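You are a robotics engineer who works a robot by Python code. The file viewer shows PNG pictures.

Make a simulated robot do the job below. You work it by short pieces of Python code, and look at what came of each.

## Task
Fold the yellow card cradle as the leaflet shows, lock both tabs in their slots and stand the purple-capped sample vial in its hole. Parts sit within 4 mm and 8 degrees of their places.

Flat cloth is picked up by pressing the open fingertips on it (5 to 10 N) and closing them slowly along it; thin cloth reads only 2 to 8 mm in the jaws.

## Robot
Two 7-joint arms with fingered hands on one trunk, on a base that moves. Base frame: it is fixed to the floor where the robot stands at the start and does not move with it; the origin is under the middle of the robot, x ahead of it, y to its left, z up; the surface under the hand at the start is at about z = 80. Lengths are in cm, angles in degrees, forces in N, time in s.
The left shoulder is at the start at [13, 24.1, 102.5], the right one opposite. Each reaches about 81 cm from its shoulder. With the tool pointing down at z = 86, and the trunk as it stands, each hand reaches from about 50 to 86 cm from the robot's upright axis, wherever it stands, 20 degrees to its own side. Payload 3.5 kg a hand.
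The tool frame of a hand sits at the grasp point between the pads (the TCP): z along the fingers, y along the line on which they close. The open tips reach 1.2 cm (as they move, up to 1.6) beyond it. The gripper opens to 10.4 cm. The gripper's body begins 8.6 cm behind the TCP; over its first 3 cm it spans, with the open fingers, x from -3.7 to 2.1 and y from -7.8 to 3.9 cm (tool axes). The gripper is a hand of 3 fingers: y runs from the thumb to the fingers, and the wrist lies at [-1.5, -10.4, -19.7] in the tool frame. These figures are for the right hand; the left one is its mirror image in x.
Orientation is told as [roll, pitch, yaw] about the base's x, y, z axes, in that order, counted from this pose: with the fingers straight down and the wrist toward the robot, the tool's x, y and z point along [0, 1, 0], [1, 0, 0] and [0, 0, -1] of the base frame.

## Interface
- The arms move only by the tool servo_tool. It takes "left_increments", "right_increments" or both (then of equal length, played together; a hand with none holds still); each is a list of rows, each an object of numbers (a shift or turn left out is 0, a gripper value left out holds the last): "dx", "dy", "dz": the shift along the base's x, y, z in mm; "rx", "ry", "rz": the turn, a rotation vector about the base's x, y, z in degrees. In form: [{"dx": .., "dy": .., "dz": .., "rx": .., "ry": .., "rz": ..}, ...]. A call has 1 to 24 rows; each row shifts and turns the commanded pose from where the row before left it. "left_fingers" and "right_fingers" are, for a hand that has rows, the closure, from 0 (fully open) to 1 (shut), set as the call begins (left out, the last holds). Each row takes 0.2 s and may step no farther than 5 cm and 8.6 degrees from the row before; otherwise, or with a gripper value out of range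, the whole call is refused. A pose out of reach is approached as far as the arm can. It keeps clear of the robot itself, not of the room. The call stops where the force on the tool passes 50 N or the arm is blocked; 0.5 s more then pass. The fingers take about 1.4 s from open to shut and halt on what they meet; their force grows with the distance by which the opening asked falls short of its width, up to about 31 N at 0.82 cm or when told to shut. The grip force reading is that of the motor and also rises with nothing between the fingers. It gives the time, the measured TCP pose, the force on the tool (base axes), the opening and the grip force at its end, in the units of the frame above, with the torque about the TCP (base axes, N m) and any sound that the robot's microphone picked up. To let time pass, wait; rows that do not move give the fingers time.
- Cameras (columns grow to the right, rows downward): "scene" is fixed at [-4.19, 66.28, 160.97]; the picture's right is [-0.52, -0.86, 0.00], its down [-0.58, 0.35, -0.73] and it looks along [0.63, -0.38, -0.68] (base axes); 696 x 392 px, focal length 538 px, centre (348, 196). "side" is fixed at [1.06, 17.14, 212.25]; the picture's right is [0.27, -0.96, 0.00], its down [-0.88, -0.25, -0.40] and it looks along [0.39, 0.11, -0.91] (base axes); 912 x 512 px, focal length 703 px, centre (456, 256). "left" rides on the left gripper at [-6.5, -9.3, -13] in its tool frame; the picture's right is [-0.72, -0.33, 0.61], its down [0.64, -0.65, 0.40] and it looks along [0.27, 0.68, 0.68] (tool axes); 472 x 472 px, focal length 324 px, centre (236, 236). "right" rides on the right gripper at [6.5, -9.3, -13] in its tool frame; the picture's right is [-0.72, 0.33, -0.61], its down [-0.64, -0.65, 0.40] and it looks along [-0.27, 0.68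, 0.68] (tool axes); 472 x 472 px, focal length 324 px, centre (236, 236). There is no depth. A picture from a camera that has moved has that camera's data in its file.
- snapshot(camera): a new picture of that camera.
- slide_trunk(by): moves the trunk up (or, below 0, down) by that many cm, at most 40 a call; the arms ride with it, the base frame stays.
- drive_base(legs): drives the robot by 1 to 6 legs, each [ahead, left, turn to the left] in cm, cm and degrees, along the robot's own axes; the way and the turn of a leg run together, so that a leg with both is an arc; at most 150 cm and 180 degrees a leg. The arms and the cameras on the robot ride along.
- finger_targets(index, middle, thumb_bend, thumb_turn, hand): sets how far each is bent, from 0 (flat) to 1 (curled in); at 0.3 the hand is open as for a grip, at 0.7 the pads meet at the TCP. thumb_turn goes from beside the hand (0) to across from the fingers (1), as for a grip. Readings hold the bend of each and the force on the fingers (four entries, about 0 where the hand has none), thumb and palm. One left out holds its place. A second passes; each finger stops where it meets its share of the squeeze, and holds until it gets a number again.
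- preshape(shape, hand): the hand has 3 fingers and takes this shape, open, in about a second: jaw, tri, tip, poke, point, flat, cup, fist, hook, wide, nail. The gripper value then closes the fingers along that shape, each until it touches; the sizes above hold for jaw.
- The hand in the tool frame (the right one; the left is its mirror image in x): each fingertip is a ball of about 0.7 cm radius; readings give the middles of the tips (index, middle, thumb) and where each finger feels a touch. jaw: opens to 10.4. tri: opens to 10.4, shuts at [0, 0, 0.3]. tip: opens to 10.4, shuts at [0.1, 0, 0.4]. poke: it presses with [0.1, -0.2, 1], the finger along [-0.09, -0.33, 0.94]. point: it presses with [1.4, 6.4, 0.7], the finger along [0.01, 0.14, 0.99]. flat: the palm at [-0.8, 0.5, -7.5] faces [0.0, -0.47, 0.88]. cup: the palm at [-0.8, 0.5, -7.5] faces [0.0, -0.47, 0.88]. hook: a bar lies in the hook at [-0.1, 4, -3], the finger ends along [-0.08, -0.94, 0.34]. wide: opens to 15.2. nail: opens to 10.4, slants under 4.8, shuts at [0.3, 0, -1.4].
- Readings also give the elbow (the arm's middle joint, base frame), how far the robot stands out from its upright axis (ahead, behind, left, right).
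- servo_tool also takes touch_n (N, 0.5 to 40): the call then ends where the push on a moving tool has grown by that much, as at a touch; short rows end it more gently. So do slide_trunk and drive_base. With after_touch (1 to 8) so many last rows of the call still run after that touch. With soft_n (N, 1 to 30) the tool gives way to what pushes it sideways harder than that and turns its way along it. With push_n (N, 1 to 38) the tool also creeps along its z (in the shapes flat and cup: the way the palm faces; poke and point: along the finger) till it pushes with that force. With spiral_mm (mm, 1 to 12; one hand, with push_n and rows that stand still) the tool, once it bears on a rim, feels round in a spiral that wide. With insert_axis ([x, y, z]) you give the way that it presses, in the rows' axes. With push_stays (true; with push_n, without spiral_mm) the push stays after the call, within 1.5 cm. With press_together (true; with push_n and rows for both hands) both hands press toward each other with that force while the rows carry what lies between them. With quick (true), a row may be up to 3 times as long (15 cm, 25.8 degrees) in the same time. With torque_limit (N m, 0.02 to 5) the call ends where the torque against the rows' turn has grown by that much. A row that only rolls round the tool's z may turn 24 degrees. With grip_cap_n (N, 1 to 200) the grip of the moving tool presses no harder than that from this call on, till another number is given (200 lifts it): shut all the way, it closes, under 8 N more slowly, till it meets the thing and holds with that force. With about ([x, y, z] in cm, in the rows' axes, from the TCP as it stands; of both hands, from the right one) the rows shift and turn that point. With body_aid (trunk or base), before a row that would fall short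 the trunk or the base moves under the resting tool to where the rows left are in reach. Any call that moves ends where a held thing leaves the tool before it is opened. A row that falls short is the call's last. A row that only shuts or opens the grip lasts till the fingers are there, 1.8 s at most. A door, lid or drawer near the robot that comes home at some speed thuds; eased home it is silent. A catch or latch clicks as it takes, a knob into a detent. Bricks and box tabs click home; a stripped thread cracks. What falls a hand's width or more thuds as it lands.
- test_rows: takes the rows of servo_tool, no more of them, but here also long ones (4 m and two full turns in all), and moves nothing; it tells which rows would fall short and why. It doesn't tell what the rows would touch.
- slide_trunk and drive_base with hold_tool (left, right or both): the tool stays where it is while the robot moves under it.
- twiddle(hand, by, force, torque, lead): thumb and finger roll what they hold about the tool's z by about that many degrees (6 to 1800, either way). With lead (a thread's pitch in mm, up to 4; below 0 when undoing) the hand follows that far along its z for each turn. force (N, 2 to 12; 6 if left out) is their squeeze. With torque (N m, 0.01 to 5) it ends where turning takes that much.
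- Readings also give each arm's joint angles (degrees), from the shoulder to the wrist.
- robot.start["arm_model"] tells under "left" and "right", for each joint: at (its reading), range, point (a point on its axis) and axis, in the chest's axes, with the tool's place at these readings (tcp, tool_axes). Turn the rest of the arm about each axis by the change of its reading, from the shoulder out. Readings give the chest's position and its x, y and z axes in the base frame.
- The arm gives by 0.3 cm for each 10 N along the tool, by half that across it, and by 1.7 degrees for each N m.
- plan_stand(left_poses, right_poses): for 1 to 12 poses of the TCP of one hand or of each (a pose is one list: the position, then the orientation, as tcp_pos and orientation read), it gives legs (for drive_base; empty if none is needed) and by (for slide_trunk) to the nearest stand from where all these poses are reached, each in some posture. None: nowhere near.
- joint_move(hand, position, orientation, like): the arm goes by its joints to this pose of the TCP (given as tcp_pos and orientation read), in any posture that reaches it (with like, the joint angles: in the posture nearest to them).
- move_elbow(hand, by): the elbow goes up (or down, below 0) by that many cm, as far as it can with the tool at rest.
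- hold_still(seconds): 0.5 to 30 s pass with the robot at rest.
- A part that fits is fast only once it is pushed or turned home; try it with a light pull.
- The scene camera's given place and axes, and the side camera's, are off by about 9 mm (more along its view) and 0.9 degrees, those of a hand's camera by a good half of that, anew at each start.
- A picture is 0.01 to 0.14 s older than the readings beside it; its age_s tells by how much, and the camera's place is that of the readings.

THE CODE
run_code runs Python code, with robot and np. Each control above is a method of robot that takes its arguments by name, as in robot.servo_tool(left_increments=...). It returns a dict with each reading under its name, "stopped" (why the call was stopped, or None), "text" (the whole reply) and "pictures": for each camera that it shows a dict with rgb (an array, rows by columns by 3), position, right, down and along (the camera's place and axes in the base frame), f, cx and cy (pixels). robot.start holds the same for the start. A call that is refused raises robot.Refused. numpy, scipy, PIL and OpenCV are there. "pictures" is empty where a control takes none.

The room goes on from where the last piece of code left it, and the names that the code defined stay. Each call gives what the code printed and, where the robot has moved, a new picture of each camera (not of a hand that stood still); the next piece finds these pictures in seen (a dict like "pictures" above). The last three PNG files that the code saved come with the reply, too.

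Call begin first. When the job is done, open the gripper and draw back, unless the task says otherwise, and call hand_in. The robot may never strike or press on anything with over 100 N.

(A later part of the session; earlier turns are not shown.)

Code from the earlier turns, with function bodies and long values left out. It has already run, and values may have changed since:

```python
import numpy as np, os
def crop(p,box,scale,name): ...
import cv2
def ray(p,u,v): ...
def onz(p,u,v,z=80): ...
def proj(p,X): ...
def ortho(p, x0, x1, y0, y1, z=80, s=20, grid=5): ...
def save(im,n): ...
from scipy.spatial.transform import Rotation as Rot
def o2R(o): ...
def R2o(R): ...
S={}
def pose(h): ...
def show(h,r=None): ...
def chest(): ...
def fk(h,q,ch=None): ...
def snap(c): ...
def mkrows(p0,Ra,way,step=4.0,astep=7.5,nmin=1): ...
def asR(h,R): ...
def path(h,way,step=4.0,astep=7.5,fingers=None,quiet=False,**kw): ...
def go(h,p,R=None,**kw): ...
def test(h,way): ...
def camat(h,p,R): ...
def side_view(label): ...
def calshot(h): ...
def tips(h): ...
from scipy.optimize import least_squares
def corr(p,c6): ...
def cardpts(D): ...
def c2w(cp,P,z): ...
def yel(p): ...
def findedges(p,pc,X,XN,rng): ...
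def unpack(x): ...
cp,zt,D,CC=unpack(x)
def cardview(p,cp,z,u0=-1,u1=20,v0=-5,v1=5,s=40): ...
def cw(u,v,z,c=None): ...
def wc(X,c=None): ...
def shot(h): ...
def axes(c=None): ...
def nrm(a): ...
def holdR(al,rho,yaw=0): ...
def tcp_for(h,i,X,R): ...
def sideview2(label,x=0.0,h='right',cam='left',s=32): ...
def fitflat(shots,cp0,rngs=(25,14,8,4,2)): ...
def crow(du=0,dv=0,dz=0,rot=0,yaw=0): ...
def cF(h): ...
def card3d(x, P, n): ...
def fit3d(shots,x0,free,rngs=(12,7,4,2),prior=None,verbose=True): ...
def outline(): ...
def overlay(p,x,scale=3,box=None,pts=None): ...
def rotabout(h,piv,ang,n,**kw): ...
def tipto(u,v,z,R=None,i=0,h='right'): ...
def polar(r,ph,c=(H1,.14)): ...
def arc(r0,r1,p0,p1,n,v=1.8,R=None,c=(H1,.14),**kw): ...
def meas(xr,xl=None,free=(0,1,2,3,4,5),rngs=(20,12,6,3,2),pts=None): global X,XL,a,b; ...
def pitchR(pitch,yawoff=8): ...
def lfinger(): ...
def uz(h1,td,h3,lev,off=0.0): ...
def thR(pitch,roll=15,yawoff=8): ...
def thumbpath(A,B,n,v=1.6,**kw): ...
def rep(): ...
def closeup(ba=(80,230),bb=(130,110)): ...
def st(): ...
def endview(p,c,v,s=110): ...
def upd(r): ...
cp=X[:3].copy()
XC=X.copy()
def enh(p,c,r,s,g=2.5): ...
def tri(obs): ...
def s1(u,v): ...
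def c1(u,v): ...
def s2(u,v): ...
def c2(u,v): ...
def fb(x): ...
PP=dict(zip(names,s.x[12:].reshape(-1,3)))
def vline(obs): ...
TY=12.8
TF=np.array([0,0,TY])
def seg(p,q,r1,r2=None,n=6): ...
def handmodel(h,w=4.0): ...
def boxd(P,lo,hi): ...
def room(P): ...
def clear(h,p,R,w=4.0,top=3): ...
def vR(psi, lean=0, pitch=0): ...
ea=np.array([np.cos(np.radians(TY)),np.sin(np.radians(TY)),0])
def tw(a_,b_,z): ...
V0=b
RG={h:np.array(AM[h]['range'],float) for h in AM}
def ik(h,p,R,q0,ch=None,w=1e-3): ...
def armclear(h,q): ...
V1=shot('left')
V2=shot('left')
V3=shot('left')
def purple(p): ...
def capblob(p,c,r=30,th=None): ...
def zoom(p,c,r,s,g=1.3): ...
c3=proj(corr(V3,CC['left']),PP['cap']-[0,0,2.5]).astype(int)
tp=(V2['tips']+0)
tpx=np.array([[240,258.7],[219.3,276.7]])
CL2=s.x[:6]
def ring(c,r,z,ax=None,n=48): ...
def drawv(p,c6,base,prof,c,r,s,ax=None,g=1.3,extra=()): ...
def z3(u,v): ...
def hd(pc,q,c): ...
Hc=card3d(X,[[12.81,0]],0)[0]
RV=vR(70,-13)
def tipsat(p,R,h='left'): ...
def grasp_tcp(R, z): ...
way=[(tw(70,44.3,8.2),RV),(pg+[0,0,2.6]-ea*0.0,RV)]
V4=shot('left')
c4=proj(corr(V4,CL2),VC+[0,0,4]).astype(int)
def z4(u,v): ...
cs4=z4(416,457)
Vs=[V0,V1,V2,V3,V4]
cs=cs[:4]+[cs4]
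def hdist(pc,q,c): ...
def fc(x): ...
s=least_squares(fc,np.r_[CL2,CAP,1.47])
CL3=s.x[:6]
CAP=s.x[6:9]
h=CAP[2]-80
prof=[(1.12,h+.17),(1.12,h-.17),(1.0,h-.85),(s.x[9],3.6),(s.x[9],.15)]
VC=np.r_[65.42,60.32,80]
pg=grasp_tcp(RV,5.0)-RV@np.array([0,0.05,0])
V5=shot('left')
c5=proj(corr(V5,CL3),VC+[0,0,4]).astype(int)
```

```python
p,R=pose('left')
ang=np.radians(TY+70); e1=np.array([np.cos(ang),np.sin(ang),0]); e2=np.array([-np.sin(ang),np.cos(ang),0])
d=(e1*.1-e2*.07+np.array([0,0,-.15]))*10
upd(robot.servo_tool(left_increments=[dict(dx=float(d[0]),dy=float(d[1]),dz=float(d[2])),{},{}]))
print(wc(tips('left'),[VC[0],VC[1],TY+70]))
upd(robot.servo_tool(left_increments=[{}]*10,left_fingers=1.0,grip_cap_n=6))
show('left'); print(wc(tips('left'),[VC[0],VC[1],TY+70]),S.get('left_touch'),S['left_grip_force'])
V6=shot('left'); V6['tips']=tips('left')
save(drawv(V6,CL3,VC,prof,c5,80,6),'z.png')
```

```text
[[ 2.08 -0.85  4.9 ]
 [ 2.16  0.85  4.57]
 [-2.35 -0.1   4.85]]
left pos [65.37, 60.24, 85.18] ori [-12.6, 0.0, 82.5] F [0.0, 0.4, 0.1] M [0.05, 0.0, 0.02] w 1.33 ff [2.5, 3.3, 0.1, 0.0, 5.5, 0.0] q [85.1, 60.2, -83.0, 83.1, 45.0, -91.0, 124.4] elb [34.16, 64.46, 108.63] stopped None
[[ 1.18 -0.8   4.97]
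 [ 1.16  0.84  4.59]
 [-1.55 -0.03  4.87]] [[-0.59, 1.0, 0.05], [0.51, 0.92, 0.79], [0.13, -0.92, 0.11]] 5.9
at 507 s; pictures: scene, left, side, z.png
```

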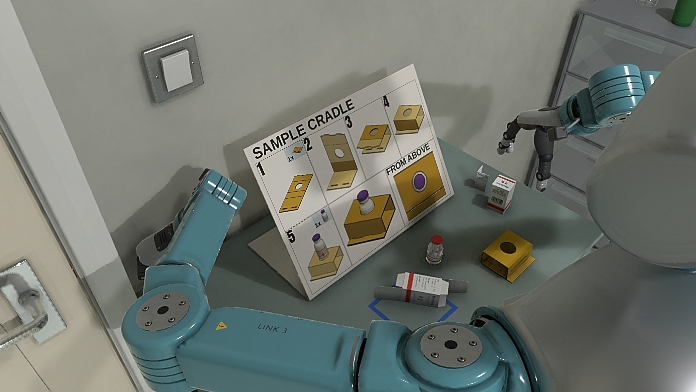

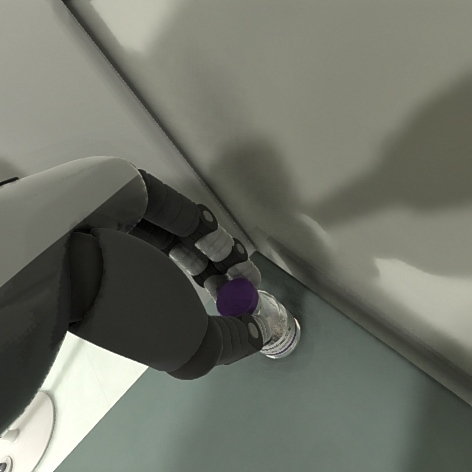

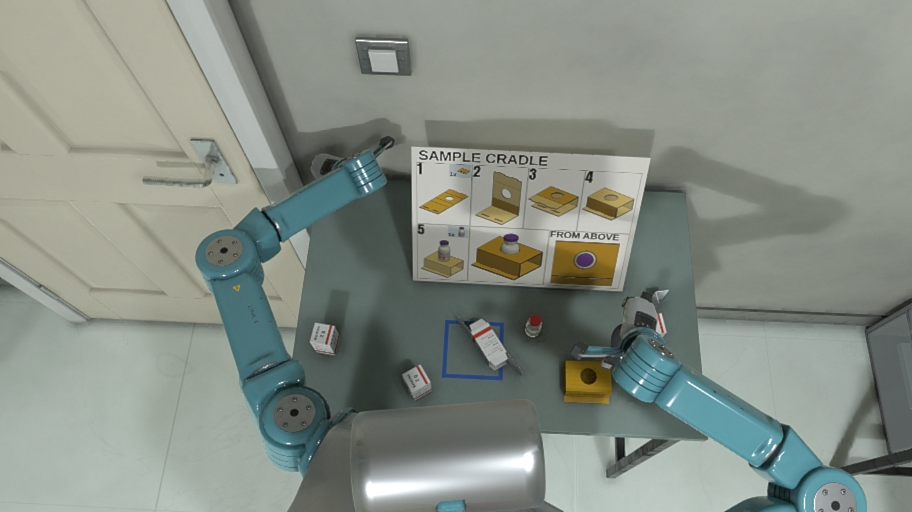

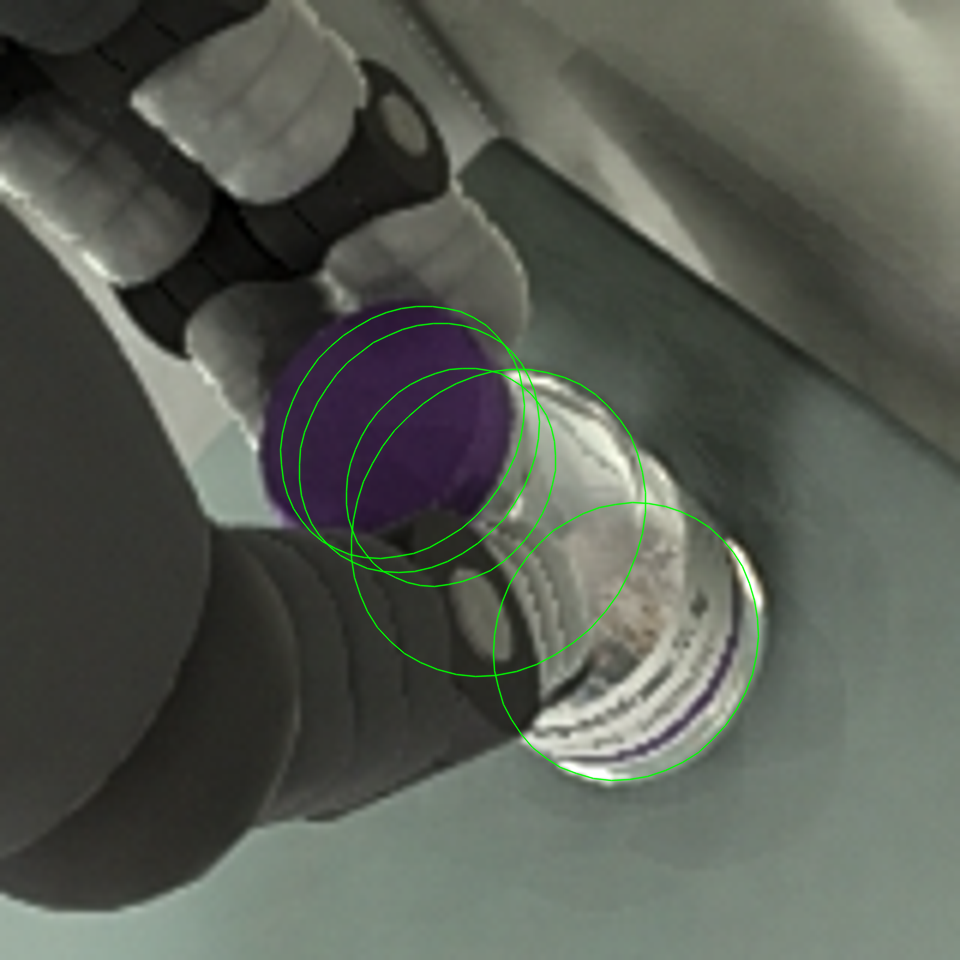

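```python
p,R=pose('left')
go('left',p+[0,0,2]-ea*.3,R,step=.5)
print(S['left_width'],S.get('left_touch'))
V7=shot('left')
path('left',[(p+[0,0,4]-ea*8,R),(tw(62,42,13),R)],step=1.2,touch_n=8)
V8=shot('left')
print(S['left_width'],S.get('left_touch'))
save(np.hstack([zoom(V7,c5,70,5),zoom(V8,c5,70,5)]),'z.png')
```

```text
left pos [64.88, 60.38, 87.38] ori [-12.8, 0.1, 82.5] F [-0.7, 0.5, -0.2] M [-0.01, 0.0, -0.03] w 1.32 ff [2.3, 3.4, 0.0, 0.1, 5.3, 0.0] q [86.6, 61.6, -81.8, 85.5, 45.6, -93.6, 123.4] elb [33.72, 64.89, 109.12] stopped None
1.32 [[-0.52, 1.05, 0.06], [0.48, 0.92, 0.73], [0.1, -0.8, 0.26]]
left pos [51.25, 54.71, 93.06] ori [-12.8, 0.1, 82.5] F [0.0, 0.1, -0.3] M [0.03, -0.02, -0.02] w 1.32 ff [2.3, 3.5, 0.0, 0.0, 5.3, 0.0] q [89.1, 73.4, -78.4, 125.1, 54.9, -115.4, 142.5] elb [29.15, 68.83, 111.26] stopped None
1.32 [[-0.6, 0.99, 0.12], [0.47, 0.95, 0.76], [0.17, -0.95, 0.17]]
at 515 s; pictures: scene, left, side, z.png
```

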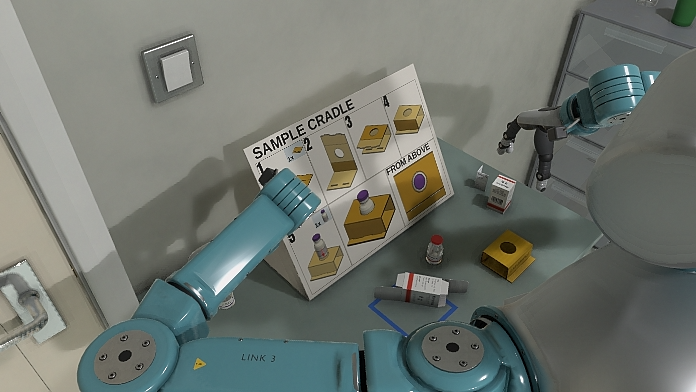

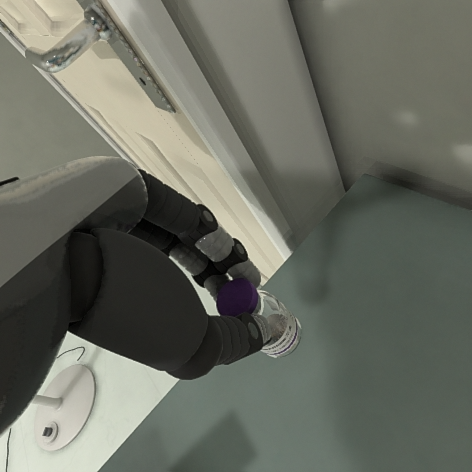

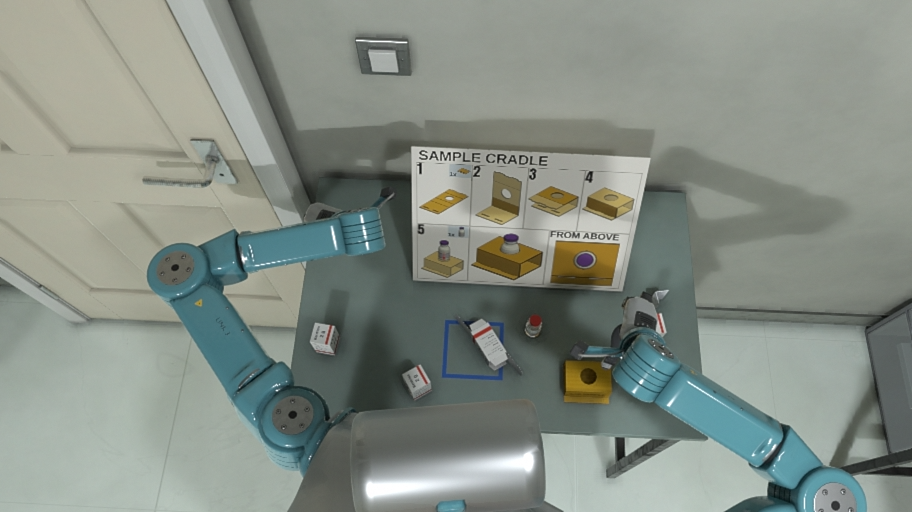

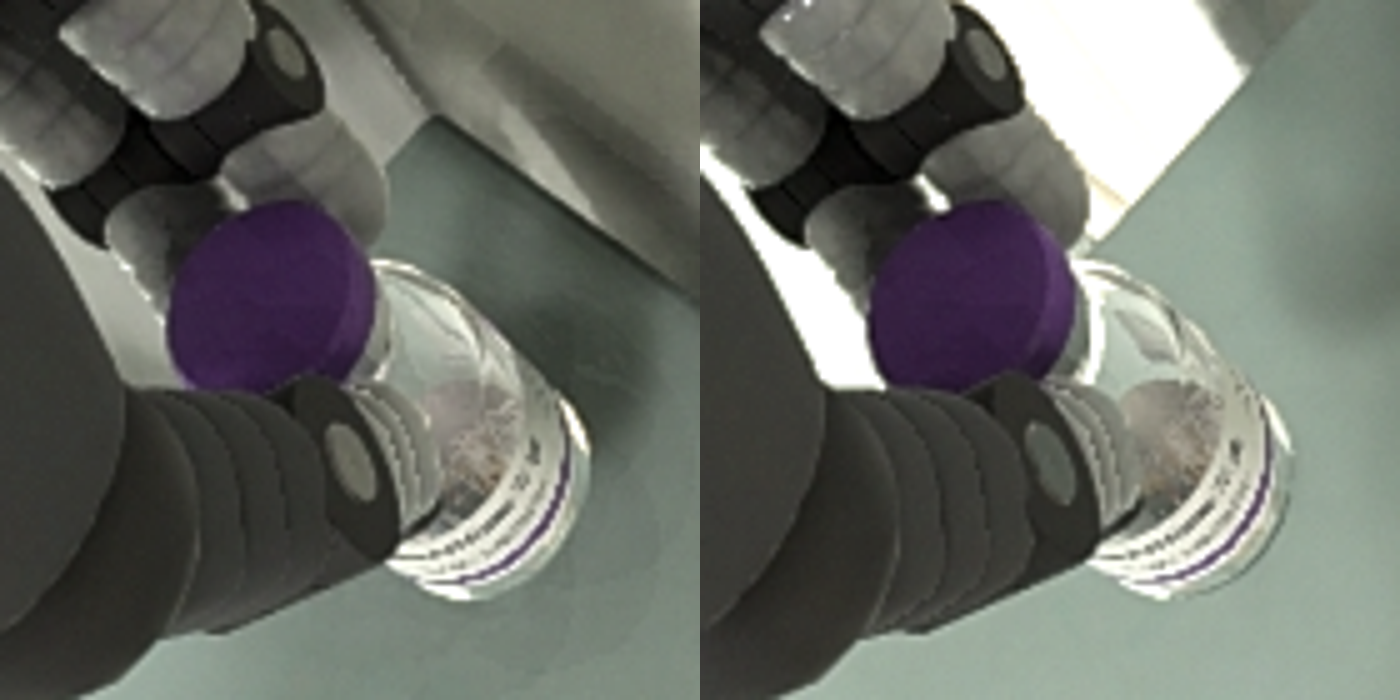

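```python
pL,RL=pose('left'); psi0=S['left_orientation'][2]-TY
def RLp(psi): return Rot.from_euler('z',psi-psi0,degrees=True).as_matrix()@RL
qL=np.array(S['left_joint angles']); qR=np.array(S['right_joint angles'])
print(wc(fk('left',qL)[2][1],TF),wc(fk('right',qR)[2][1],TF))
for psi in (0,-20,-40,-60,-80):
    q=qL.copy()
    for t in np.linspace(0,1,6)[1:]:
        q,e=ik('left',pL+(Hc+[0,0,3]-pL)*t,RLp(psi0+(psi-psi0)*t),q)
    print(psi,q.round(0),round(e,2),'elb',wc(fk('left',q)[2][3],TF),'cam',wc(camat('left',Hc+[0,0,3],RLp(psi))['position'],TF))
PSI=-40
HL=np.vstack(list(handmodel('left',1.4).values())); HLw=Hc+[0,0,4]+HL[:,:3]@RLp(PSI).T
HR=np.vstack(list(handmodel('right',9).values()))
rng=np.random.default_rng(0); best=[]
tgt=Hc+[0,0,.8]
for it in range(30000):
    o=[rng.uniform(-20,70),rng.uniform(-50,30),rng.uniform(-20,100)]; R=o2R(o)
    c=camat('right',np.zeros(3),R); px=(rng.uniform(60,260),rng.uniform(70,200))
    _,d=ray(c,*px); el=np.degrees(np.arcsin(-d[2])); az=np.degrees(np.arctan2(d[1],d[0]))-TY
    if not(22<el<42 and 60<az<110): continue
    dist=rng.uniform(20,30); p=tgt-d*dist-c['position']
    W=p+HR[:,:3]@R.T
    if (W[:,2]-HR[:,3]).min()<88.5: continue
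    if (np.linalg.norm(W[:,None]-HLw[None],axis=2)-HR[:,3][:,None]-HL[:,3][None]).min()<5: continue
    best.append((dist,el,az,p,o))
print(len(best)); best.sort(key=lambda x:x[0]); out=[]
for bb in best[:60]:
    q,e=ik('right',bb[3],o2R(bb[4]),qR); m=np.minimum(q-RG['right'][:,0],RG['right'][:,1]-q).min()
    if e<.1 and m>8: out.append(bb); print(len(out)-1,np.round(bb[:3]),wc(bb[3],TF),np.round(bb[4]),q.round(0))
```

```text
[21.65 39.95 32.82] [ 1.17 -3.58 32.82]
0 [  97.   -7. -101.  101.   50.  -99.  139.] 0.0 elb [45.57 21.56 30.14] cam [29.52 -9.21 20.36]
-20 [ 94.   2. -98. 108.  42. -90. 119.] 0.0 elb [47.84 25.38 28.39] cam [28.93 -5.81 20.36]
-40 [ 89.   9. -94. 111.  40. -77.  96.] 0.0 elb [49.24 29.16 26.49] cam [29.54 -2.41 20.36]
-60 [ 90.  14. -93. 108.  48. -61.  72.] 0.0 elb [50.12 31.6  26.69] cam [31.28  0.58 20.36]
-80 [ 88.  16. -90. 101.  66. -52.  40.] 0.0 elb [50.24 32.38 26.25] cam [33.93  2.79 20.36]
31
0 [26. 39. 73.] [ 46.22 -19.51  11.68] [-15. -12.  78.] [ 65.  46. -43.  89. 100. -72. -65.]
1 [27. 40. 92.] [ 50.49 -18.96  10.17] [-11.  -4.  89.] [ 77.  31. -50.  67.  97. -84. -78.]
2 [27. 34. 62.] [ 42.11 -18.76  12.11] [ -8. -24.  72.] [ 47.  46. -21.  96. 104. -74. -61.]
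3 [27. 38. 70.] [ 45.1  -22.24  11.18] [-14.  -8.  71.] [ 68.  52. -48.  93.  99. -67. -59.]
4 [28. 36. 74.] [ 45.5  -19.74  11.44] [ -8. -17.  78.] [ 62.  42. -35.  83. 104. -79. -67.]
5 [28. 31. 63.] [ 42.9  -20.11  12.22] [-17. -23.  77.] [ 46.  46. -20.  96. 103. -73. -69.]
6 [28. 38. 72.] [ 44.58 -21.61  10.22] [-15.   1.  82.] [ 73.  49. -54.  91.  97. -74. -66.]
7 [28. 39. 67.] [ 43.27 -22.61  10.16] [-8. -5. 66.] [ 70.  53. -52.  93.  98. -68. -52.]
8 [28. 39. 92.] [ 49.49 -17.79  11.43] [-12.  -6.  99.] [ 77.  29. -47.  65.  99. -92. -86.]
9 [28. 39. 67.] [ 43.47 -21.25  11.62] [ -9. -10.  69.] [ 65.  52. -44.  93. 101. -70. -56.]
10 [28. 40. 71.] [ 44.66 -21.87  11.55] [-17.   0.  81.] [ 73.  50. -53.  93.  97. -72. -65.]
11 [28. 39. 79.] [ 47.07 -21.38  11.71] [-10.  -8.  78.] [ 71.  42. -45.  79. 100. -79. -66.]
12 [28. 37. 75.] [ 45.87 -22.85  11.  ] [-12.  -7.  75.] [ 69.  47. -46.  84.  99. -74. -65.]
13 [29. 36. 71.] [ 44.77 -23.15  11.04] [-17.  -5.  76.] [ 68.  51. -48.  91.  99. -70. -66.]
14 [29. 40. 63.] [ 42.05 -21.52  11.84] [ -6. -10.  65.] [ 65.  56. -46.  96. 102. -68. -50.]
15 [29. 34. 80.] [ 46.15 -18.79  12.47] [-15. -17.  94.] [ 65.  36. -34.  75. 105. -89. -82.]
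16 [29. 38. 75.] [ 46.27 -22.44  12.4 ] [-14.  -9.  76.] [ 69.  47. -44.  85. 100. -74. -65.]
17 [29. 28. 65.] [ 41.52 -20.46  11.95] [-16. -24.  84.] [ 47.  42. -16.  90. 106. -84. -76.]
18 [29. 33. 78.] [ 46.49 -21.93  11.73] [-18. -13.  88.] [ 65.  41. -37.  78. 103. -82. -81.]
19 [29. 41. 91.] [ 47.93 -18.85  11.77] [  9. -13.  79.] [ 78.  27. -43.  52. 102. -97. -68.]
20 [29. 41. 81.] [ 44.77 -19.72  11.38] [  8. -11.  75.] [ 72.  36. -42.  68. 104. -93. -60.]
21 [30. 40. 82.] [ 46.81 -17.84  15.03] [-15. -15.  96.] [ 70.  35. -35.  75. 105. -91. -80.]
22 [30. 34. 63.] [ 41.62 -22.08  12.25] [-14. -14.  74.] [ 57.  55. -35.  97. 105. -69. -64.]
23 [30. 38. 85.] [ 48.03 -22.71  10.87] [-6. -5. 80.] [ 76.  36. -47.  67.  99. -86. -72.]
24 [30. 41. 98.] [ 48.52 -17.58  11.48] [ 4. -7. 98.] [  85.   19.  -49.   42.   98. -105.  -85.]
25 [30. 39. 89.] [ 48.99 -20.88  11.97] [-13.  -2.  93.] [ 78.  34. -49.  68.  98. -89. -82.]
26 [30. 38. 84.] [ 45.36 -20.91  10.08] [-8.  1. 98.] [ 77.  36. -51.  71.  99. -94. -83.]
27 [30. 35. 61.] [ 40.97 -21.14  13.23] [-10. -19.  71.] [ 50.  52. -25.  98. 105. -72. -60.]
28 [30. 32. 78.] [ 45.11 -19.52  13.3 ] [-11. -26.  92.] [ 63.  34. -26.  70. 108. -95. -81.]
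29 [30. 37. 67.] [ 41.69 -21.53  11.76] [  3. -16.  65.] [ 59.  49. -34.  87. 106. -79. -54.]
30 [30. 39. 78.] [ 44.95 -19.82  13.08] [ -6. -13.  85.] [ 70.  39. -39.  77. 104. -89. -70.]
at 515 s; pictures: none, as the robot has not moved
```

```python
bb=out[0]; pR2=bb[3]+[0,0,1.0]; RR2=o2R(bb[4])
wayR=[(tw(44,-19,19),o2R([-5,-5,35])),(pR2,RR2)]
test('right',wayR)
path('right',wayR,step=2,astep=6,touch_n=8)
a=shot('right'); X=fit3d([a],[*cp,88,92,85],(0,1,2),rngs=(8,4,2)); A0=a
save(overlay(a,X,scale=5),'a.png')
wayL=[(tw(52,38,17),RLp(20)),(tw(44,15,17),RLp(-25)),(Hc+[0,0,11],RLp(PSI))]
test('left',wayL)
```

```text
every row is in reach
right fingertips at the last pose, as now bent (base frame): [[49.9, -3.5, 93.3], [51.5, -3.9, 93.7], [48.3, -14.1, 91.4]]
right pos [49.48, -8.78, 92.97] ori [-14.9, -11.5, 78.5] F [-0.2, -0.3, -0.1] M [0.0, -0.02, 0.02] w 9.14 ff [0.0, 0.0, 0.0, 0.0, 0.0, 0.1] q [79.8, 52.1, -64.7, 89.2, 113.1, -61.3, -68.3] elb [15.93, -29.23, 106.74] stopped None
fit3d [34.84  1.35 13.31 88.   92.   85.  ] 0.3 44
left hand would fall short: row 1, 2, 3 (row 1: joint 4 at its end (1 is at the shoulder); short by 5.2 cm and 23.0 degrees; another posture of the arm reaches the last pose; with body_aid the robot looks for a place from which the rows are in reach)
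left fingertips at the last pose, as now bent (base frame): [[39.9, 1.4, 93.9], [40.7, 2.9, 93.6], [37.8, 3.4, 93.9]]
at 522 s; pictures: scene, right, side, a.png
```

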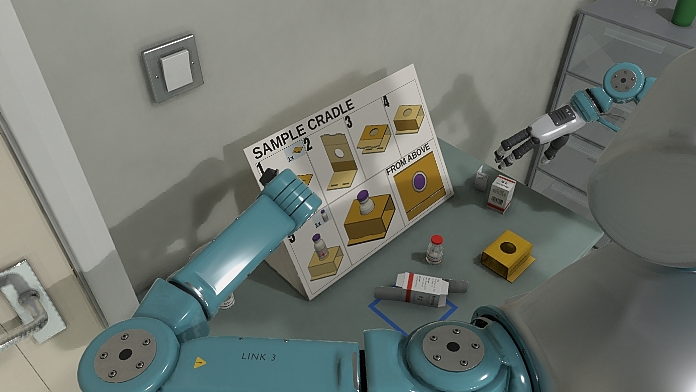

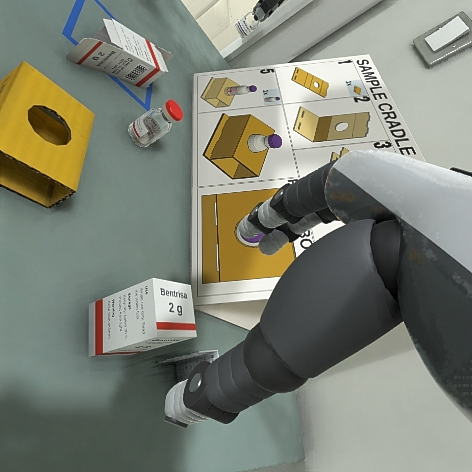

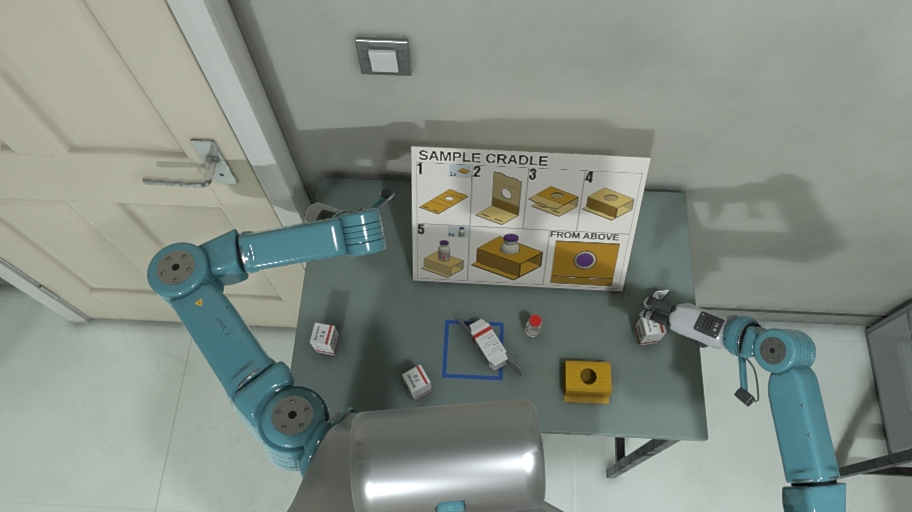

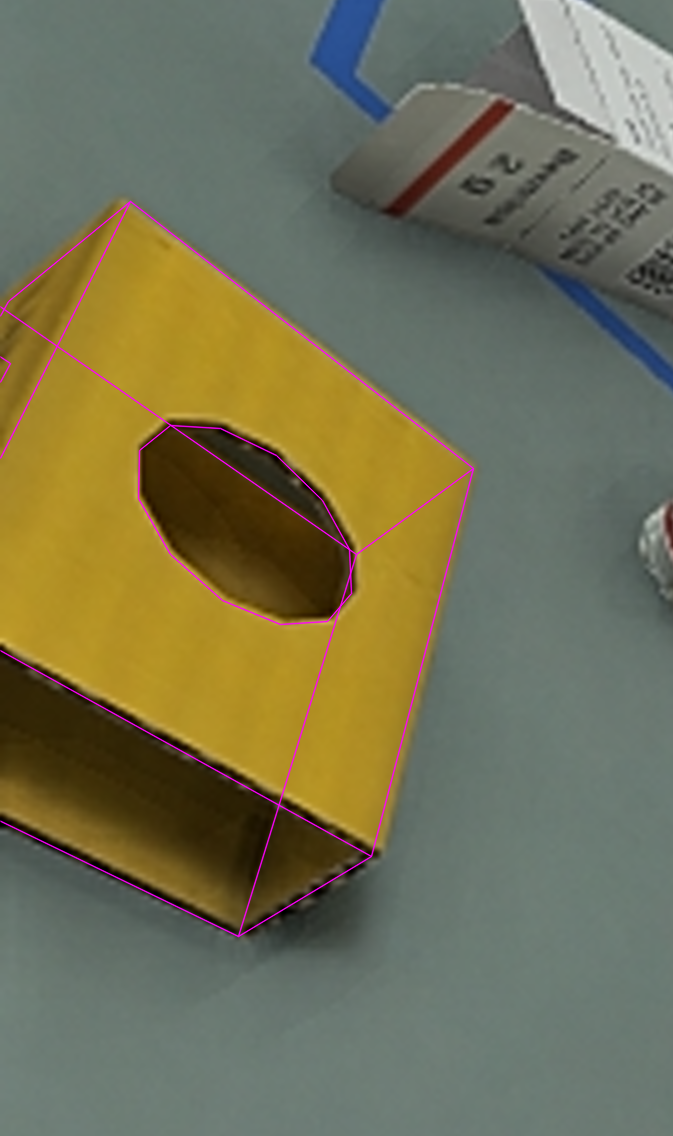

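```python
def simway(h,way,n=6):
    q=np.array(S[h+'_joint angles']); p0,R0=pose(h)
    for p,R in way:
        rv=Rot.from_matrix(R@R0.T).as_rotvec(); worst=[]
        for t in np.linspace(0,1,n+1)[1:]:
            pp=p0+(p-p0)*t; RR=Rot.from_rotvec(rv*t).as_matrix()@R0
            q,e=ik(h,pp,RR,q); worst+=clear(h,pp,RR,w=1.4,top=1)+armclear(h,q)[:1]
        print(q.round(0),round(e,2),sorted(worst)[:2]); p0,R0=p,R
wayL=[(tw(60,38,17),RLp(35)),(tw(56,22,17),RLp(15)),(tw(47,6,17),RLp(-15)),(Hc+[0,0,11],RLp(PSI))]
simway('left',wayL); test('left',wayL)
```

```text
[  93.   82.  -75.  137.   56. -100.  114.] 0.0 [(8.9, 'cam', 'easel'), (9.7, 'index', 'frame')]
[  95.   54.  -77.  135.   55. -105.  117.] 0.0 [(5.8, 'index', 'easel'), (5.9, 'index', 'easel')]
[ 97.  28. -80. 128.  53. -99. 108.] 0.0 [(8.2, 'index', 'easel'), (9.4, 'middle', 'easel')]
[ 95.   9. -85. 113.  50. -84.  93.] 0.0 [(15.0, 'middle', 'easel'), (15.2, 'fore', 'easel')]
every row is in reach
left fingertips at the last pose, as now bent (base frame): [[39.9, 1.4, 93.9], [40.7, 2.8, 93.6], [37.8, 3.4, 93.9]]
at 522 s; pictures: scene, side
```

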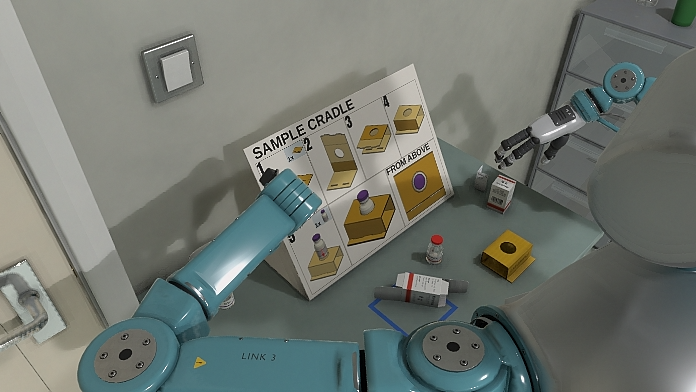

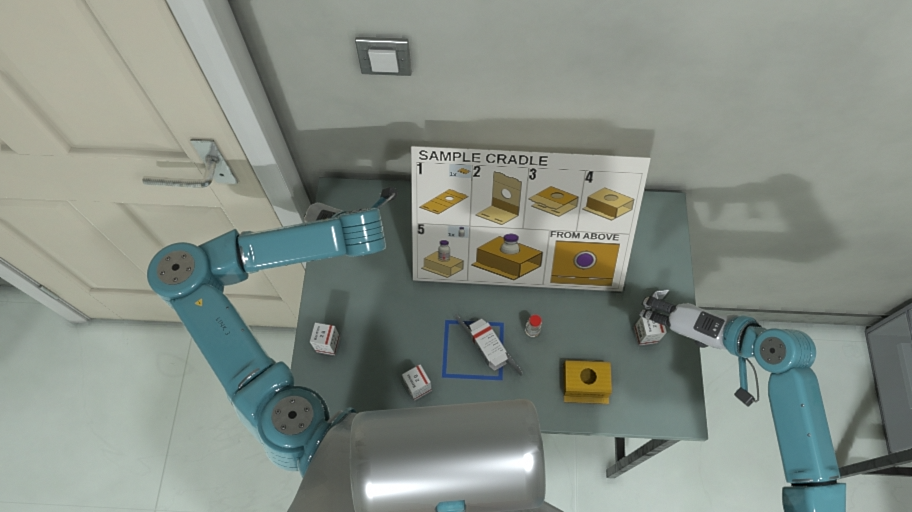

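```python
p,R=pose('right'); go('right',p-ea*3.5,R,step=1.5)
path('left',wayL,step=2,astep=5,touch_n=10)
print(S['left_width'],S.get('left_touch'))
# vial in the tool frame, from the moment of the grasp
pg6,Rg6=V6['pose']; vb_t=Rg6.T@(VC+[0,0,.1]-pg6); vax_t=Rg6.T@np.array([0,0,1.])
def vial():
    p,R=pose('left'); return p+R@vb_t,R@vax_t
Rn=RLp(PSI)
go('left',Hc+[0,0,2.5]-Rn@vb_t,Rn,step=1)
print(vial(),Hc)
a=shot('right'); b=shot('left')
crop(a,(0,0,260,260),4,'a.png'); crop(b,(180,200,440,460),4,'b.png')
```

```text
right pos [46.02, -9.62, 92.76] ori [-14.9, -11.5, 78.2] F [-0.2, 0.2, -0.2] M [0.0, 0.03, -0.01] w 9.14 ff [0.0, 0.0, 0.1, 0.0, 0.1, 0.0] q [78.8, 59.6, -65.8, 98.0, 114.9, -58.5, -67.3] elb [12.9, -31.0, 107.23] stopped None
left pos [39.2, 2.75, 94.2] ori [-12.5, 0.2, -27.1] F [0.5, 0.4, -0.9] M [0.01, 0.03, 0.0] w 1.3 ff [2.0, 3.9, 0.0, 0.1, 5.5, 0.1] q [95.3, 8.3, -84.5, 112.0, 49.7, -84.4, 92.4] elb [41.98, 38.93, 110.26] stopped None
1.3 [[-0.62, 0.92, 0.24], [0.61, 0.92, 0.57], [0.04, -0.9, 0.21]]
left pos [39.27, 2.98, 90.66] ori [-12.9, 0.2, -27.2] F [0.2, -0.2, -1.1] M [0.0, 0.0, 0.01] w 1.3 ff [2.0, 3.9, 0.0, 0.0, 5.5, 0.0] q [91.8, 9.5, -88.2, 112.4, 44.8, -81.3, 93.7] elb [41.81, 39.44, 108.12] stopped None
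(array([39.3 ,  2.89, 85.58]), array([0.01, 0.  , 1.  ])) [39.2   2.92 83.2 ]
at 548 s; pictures: scene, right, left, side, a.png, b.png
```

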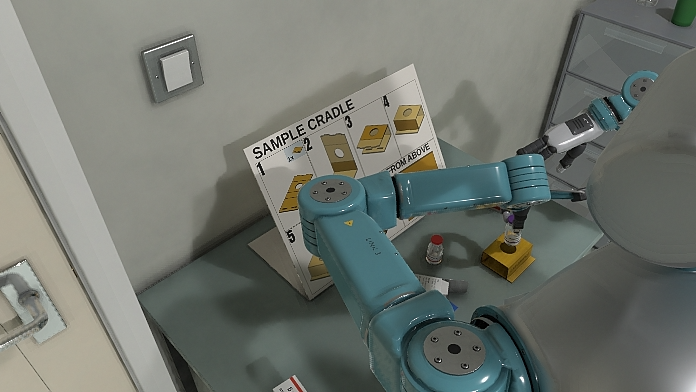

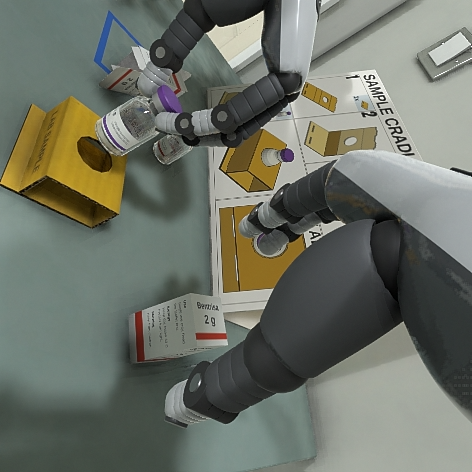

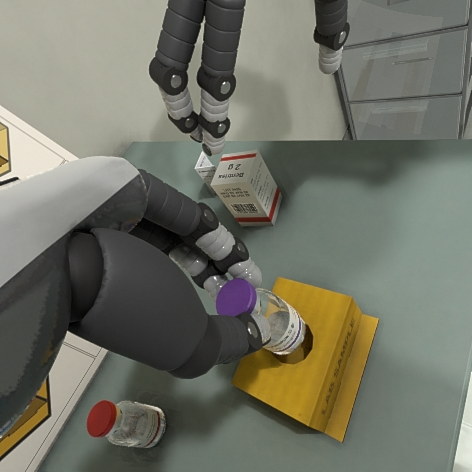

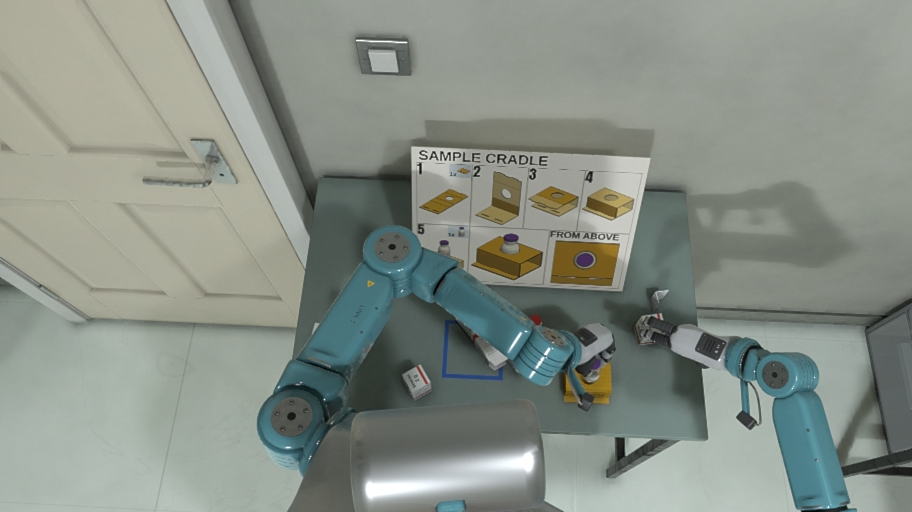

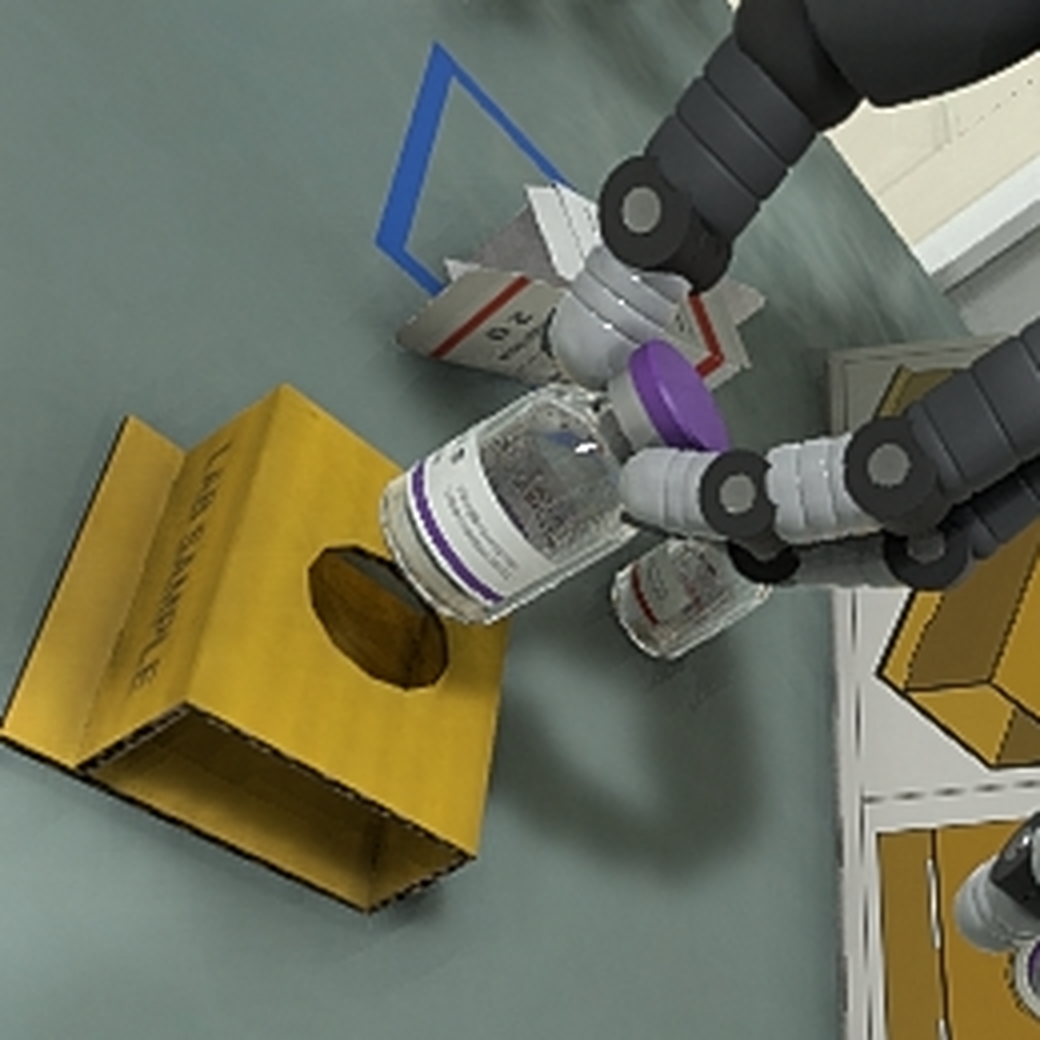

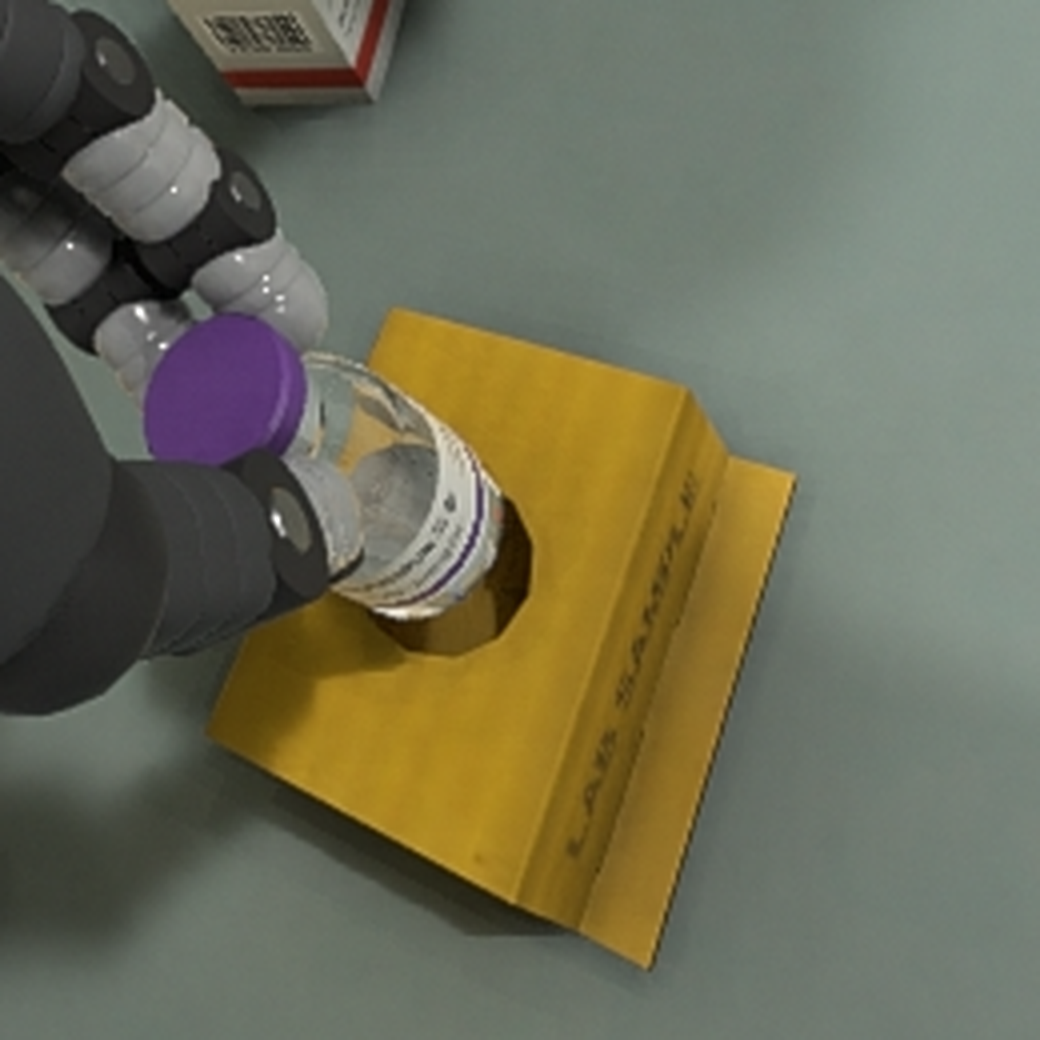

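```python
from scipy.ndimage import map_coordinates
CC['left']=CL3.copy()
ZT=83.33
def sample(img,uv,nv,s): 
    Q=uv[:,None]+s[None,:,None]*nv[:,None]; return map_coordinates(img,[Q[...,1]-.5,Q[...,0]-.5],order=1,mode='nearest')
def holepts(c,ap,yaw):
    P=[];N=[]
    for k in range(12):
        an=np.radians(yaw+HPH+30*k); n=np.array([np.cos(an),np.sin(an),0]); t=np.array([-n[1],n[0],0])
        for f in(-.5,0,.5): P.append(np.r_[c,ZT]+ap*n+f*ap*.268*t);N.append(n)
    return np.array(P),np.array(N)
HPH=15
def imn(pc,P,N):
    T=np.cross([0,0,1.],N); uv=proj(pc,P); t=proj(pc,P+.02*T)-uv; t/=np.linalg.norm(t,axis=1)[:,None]
    nv=np.stack([t[:,1],-t[:,0]],1); nv*=np.sign(((proj(pc,P+.02*N)-uv)*nv).sum(1))[:,None]; return uv,nv
def fithole(p,c0,yaw,ap=None,mask=None):
    pc=corr(p,CC[p['hand']]); im=np.asarray(p['rgb']).astype(float); Y=(im[...,0]+im[...,1])/2-im[...,2]; x=np.r_[c0,ap or 1.55]
    for rng in(5,3,2):
        P,N=holepts(x[:2],x[2],yaw); uv,nv=imn(pc,P,N); s=np.arange(-rng-1,rng+1.01,.1); v=sample(im[...,0],uv,nv,s); y=sample(Y,uv,nv,s)
        g=v[:,10:]-v[:,:-10]; sc=(s[10:]+s[:-10])/2; k=g.argmax(1); i=np.arange(len(k))
        ok=(g.max(1)>18)&(y[i,np.clip(k+17,0,len(s)-1)]>60)&(v[i,np.clip(k-5,0,len(s)-1)]<125)
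        if mask is not None: ok&=mask(uv)
        e=uv+sc[k][:,None]*nv
        def f(z):
            P,_=holepts(z[:2],ap or z[2],yaw); return np.r_[((proj(pc,P)-e)*nv).sum(1)[ok],(z[2]-1.55)*2]
        r=least_squares(f,x,loss='soft_l1',f_scale=.3); x=r.x
    return x,ok.sum(),np.median(np.abs(r.fun)),e[ok]
X=fit3d([a],[*X[:3],88,92,85],(0,1,2),rngs=(8,4,2)); XL=fit3d([b],[*XC[:3],88,92,85],(0,1,2),rngs=(12,8,4,2))
for HPH in (0,15):
    for p,x in((a,X),(b,XL),(A0,X)): print(HPH,card3d(x,[[12.81,0]],0)[0],fithole(p,card3d(x,[[12.81,0]],0)[0][:2],x[2])[:3])
```

```text
fit3d [34.8   1.24 13.8  88.   92.   85.  ] 0.25 55
fit3d [35.03  1.66 13.39 88.   92.   85.  ] 0.33 50
0 [38.95  2.26 83.2 ] (array([38.91,  2.19,  1.51]), np.int64(29), np.float64(0.2315686988090562))
0 [39.2   2.65 83.2 ] (array([39.17,  2.64,  1.51]), np.int64(17), np.float64(0.27343058499047185))
0 [38.95  2.26 83.2 ] (array([38.98,  2.3 ,  1.5 ]), np.int64(36), np.float64(0.21635349824672462))
15 [38.95  2.26 83.2 ] (array([38.91,  2.2 ,  1.5 ]), np.int64(30), np.float64(0.22174413787832353))
15 [39.2   2.65 83.2 ] (array([39.17,  2.64,  1.51]), np.int64(16), np.float64(0.13723702769052093))
15 [38.95  2.26 83.2 ] (array([38.98,  2.29,  1.49]), np.int64(36), np.float64(0.19031631563592616))
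at 548 s; pictures: none, as the robot has not moved
```

```python
HPH=15
def basis(ax):
    u=np.cross([0,1,0],ax); u/=np.linalg.norm(u); return u,np.cross(ax,u)
def vring(x,r,h,t):
    ax=np.array([x[3],x[4],1.]); ax/=np.linalg.norm(ax); u,v=basis(ax); N=np.cos(t)[:,None]*u+np.sin(t)[:,None]*v
    return x[:3]+ax*h+r*N,N,ax
TT=np.linspace(0,2*np.pi,72,endpoint=False)
def nrm(pc,x,r,h,t):
    P,N,ax=vring(x,r,h,t); uv=proj(pc,P); tt=proj(pc,vring(x,r,h,t+.01)[0])-uv; tt/=np.linalg.norm(tt,axis=1)[:,None]
    nv=np.stack([tt[:,1],-tt[:,0]],1); nv*=np.sign(((uv-proj(pc,x[:3]+ax*h))*nv).sum(1))[:,None]
    vd=pc['position']-P; vd/=np.linalg.norm(vd,axis=1)[:,None]; vh=vd-(vd@ax)[:,None]*ax; vh/=np.linalg.norm(vh,axis=1)[:,None]
    return uv,nv,(vh*N).sum(1)
def vobs(pc,x,G,rng):
    im=np.asarray(pc['rgb']).astype(float); M=(im[...,0]+im[...,2])/2-im[...,1]; lum=im[...,1]; O=[]
    s=np.arange(-rng-2,rng+2.01,.1)
    uv,nv,fc_=nrm(pc,x,G[0],G[1],TT); m=sample(M,uv,nv,s); l=sample(lum,uv,nv,s)
    sco=(l[:,:-40]+l[:,40:])/2-l[:,20:-20]+2*m[:,20:-20]; k=sco.argmax(1); i=np.arange(len(k))
    ok=(fc_>.3)&(m[i,k+20]>8)&(sco.max(1)>40)&(np.minimum(l[i,k],l[i,k+40])>l[i,k+20]+15)
    O.append(('s',TT[ok],(uv+s[20:-20][k][:,None]*nv)[ok],nv[ok]))
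    for nm,h,sg in(('t',G[3],-1),('b',G[4],1)):
        uv,nv,fc_=nrm(pc,x,G[2],h,TT); m=sample(M,uv,nv,s); g=m[:,:-15]-m[:,15:]; k=g.argmax(1); sc=(s[:-15]+s[15:])/2
        ok=(fc_*sg>0.05)&(g.max(1)>10)&(m[i,k]>18)&(np.abs(sc[k])<rng)
        O.append((nm,TT[ok],(uv+sc[k][:,None]*nv)[ok],nv[ok]))
    return O
def vres(pc,x,G,O):
    o=[]
    for nm,t,e,nv in O:
        if len(t)==0: continue
        r,h={'s':(G[0],G[1]),'t':(G[2],G[3]),'b':(G[2],G[4])}[nm]
        o.append(((proj(pc,vring(x,r,h,t)[0])-e)*nv).sum(1))
    return np.concatenate(o)
def vfit(pcs,x,G,freeG=(),rngs=(6,4,2,1.5),fix=()):
    z=np.r_[x,G]; fr=[i for i in range(5) if i not in fix]+[5+i for i in freeG]
    for rng in rngs:
        Os=[vobs(pc,z[:5],z[5:],rng) for pc in pcs]
        def f(y):
            w=z.copy(); w[fr]=y; return np.concatenate([vres(pc,w[:5],w[5:],O) for pc,O in zip(pcs,Os)])
        r=least_squares(f,z[fr],loss='soft_l1',f_scale=.3); z[fr]=r.x
    print('vfit',z.round(3).tolist(),[[len(o[1]) for o in O] for O in Os],round(np.median(np.abs(r.fun)),2))
    return z[:5],z[5:],Os
def vdraw(pc,x,G,O,c,r,s,extra=()):
    im=zoom(pc,c,r,s,1.1).copy(); o=np.array([int(c[0]-r),int(c[1]-r)]); t=np.linspace(0,2*np.pi,73)
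    for rr,h in((G[0],0.1),(G[0],G[1]),(G[0],3.6),(G[2],G[3]),(G[2],G[4])): cv2.polylines(im,[np.round((proj(pc,vring(x,rr,h,t)[0])-o)*s).astype(np.int32)],False,(0,255,0),1,cv2.LINE_AA)
    for nm,_,e,_ in O:
        for q in (e-o)*s: cv2.circle(im,(int(q[0]),int(q[1])),2,(255,0,0),-1)
    for L in extra: cv2.polylines(im,[np.round((proj(pc,L)-o)*s).astype(np.int32)],False,(0,255,255),1,cv2.LINE_AA)
    return im
G=np.array([1.46,.75,1.13,5.62,5.3])
pcs=[corr(V,CL3) for V in(V3,V4,V5)]
for pc in pcs:
    x,G1,Os=vfit([pc],np.r_[VC,0,0],G,freeG=(0,1,2,3,4),fix=(2,3,4))
pc=pcs[0]; x,G1,Os=vfit([pc],np.r_[VC,0,0],G,freeG=(1,2,3,4),fix=(2,3,4))
save(vdraw(pc,x,G1,Os[0],c3,60,8),'z.png')
```

```text
vfit [2417.015, 3804.238, 80.0, 0.0, 0.0, 563.19, -5878.071, 366.974, -4389.329, -4536.812] [[8, 36, 33]] 0.14
vfit [60.708, 80.562, 80.0, 0.0, 0.0, 1.46, 0.75, 3.541, -29.938, -31.16] [[0, 36, 14]] 0.07
vfit [4.956, 318.132, 80.0, 0.0, 0.0, 1.46, 0.75, 30.238, -370.106, -383.912] [[0, 5, 8]] 0.08
vfit [64.504, 58.831, 80.0, 0.0, 0.0, 1.46, 3.616, 0.951, 7.475, 7.093] [[8, 36, 33]] 0.14
at 548 s; pictures: z.png
```

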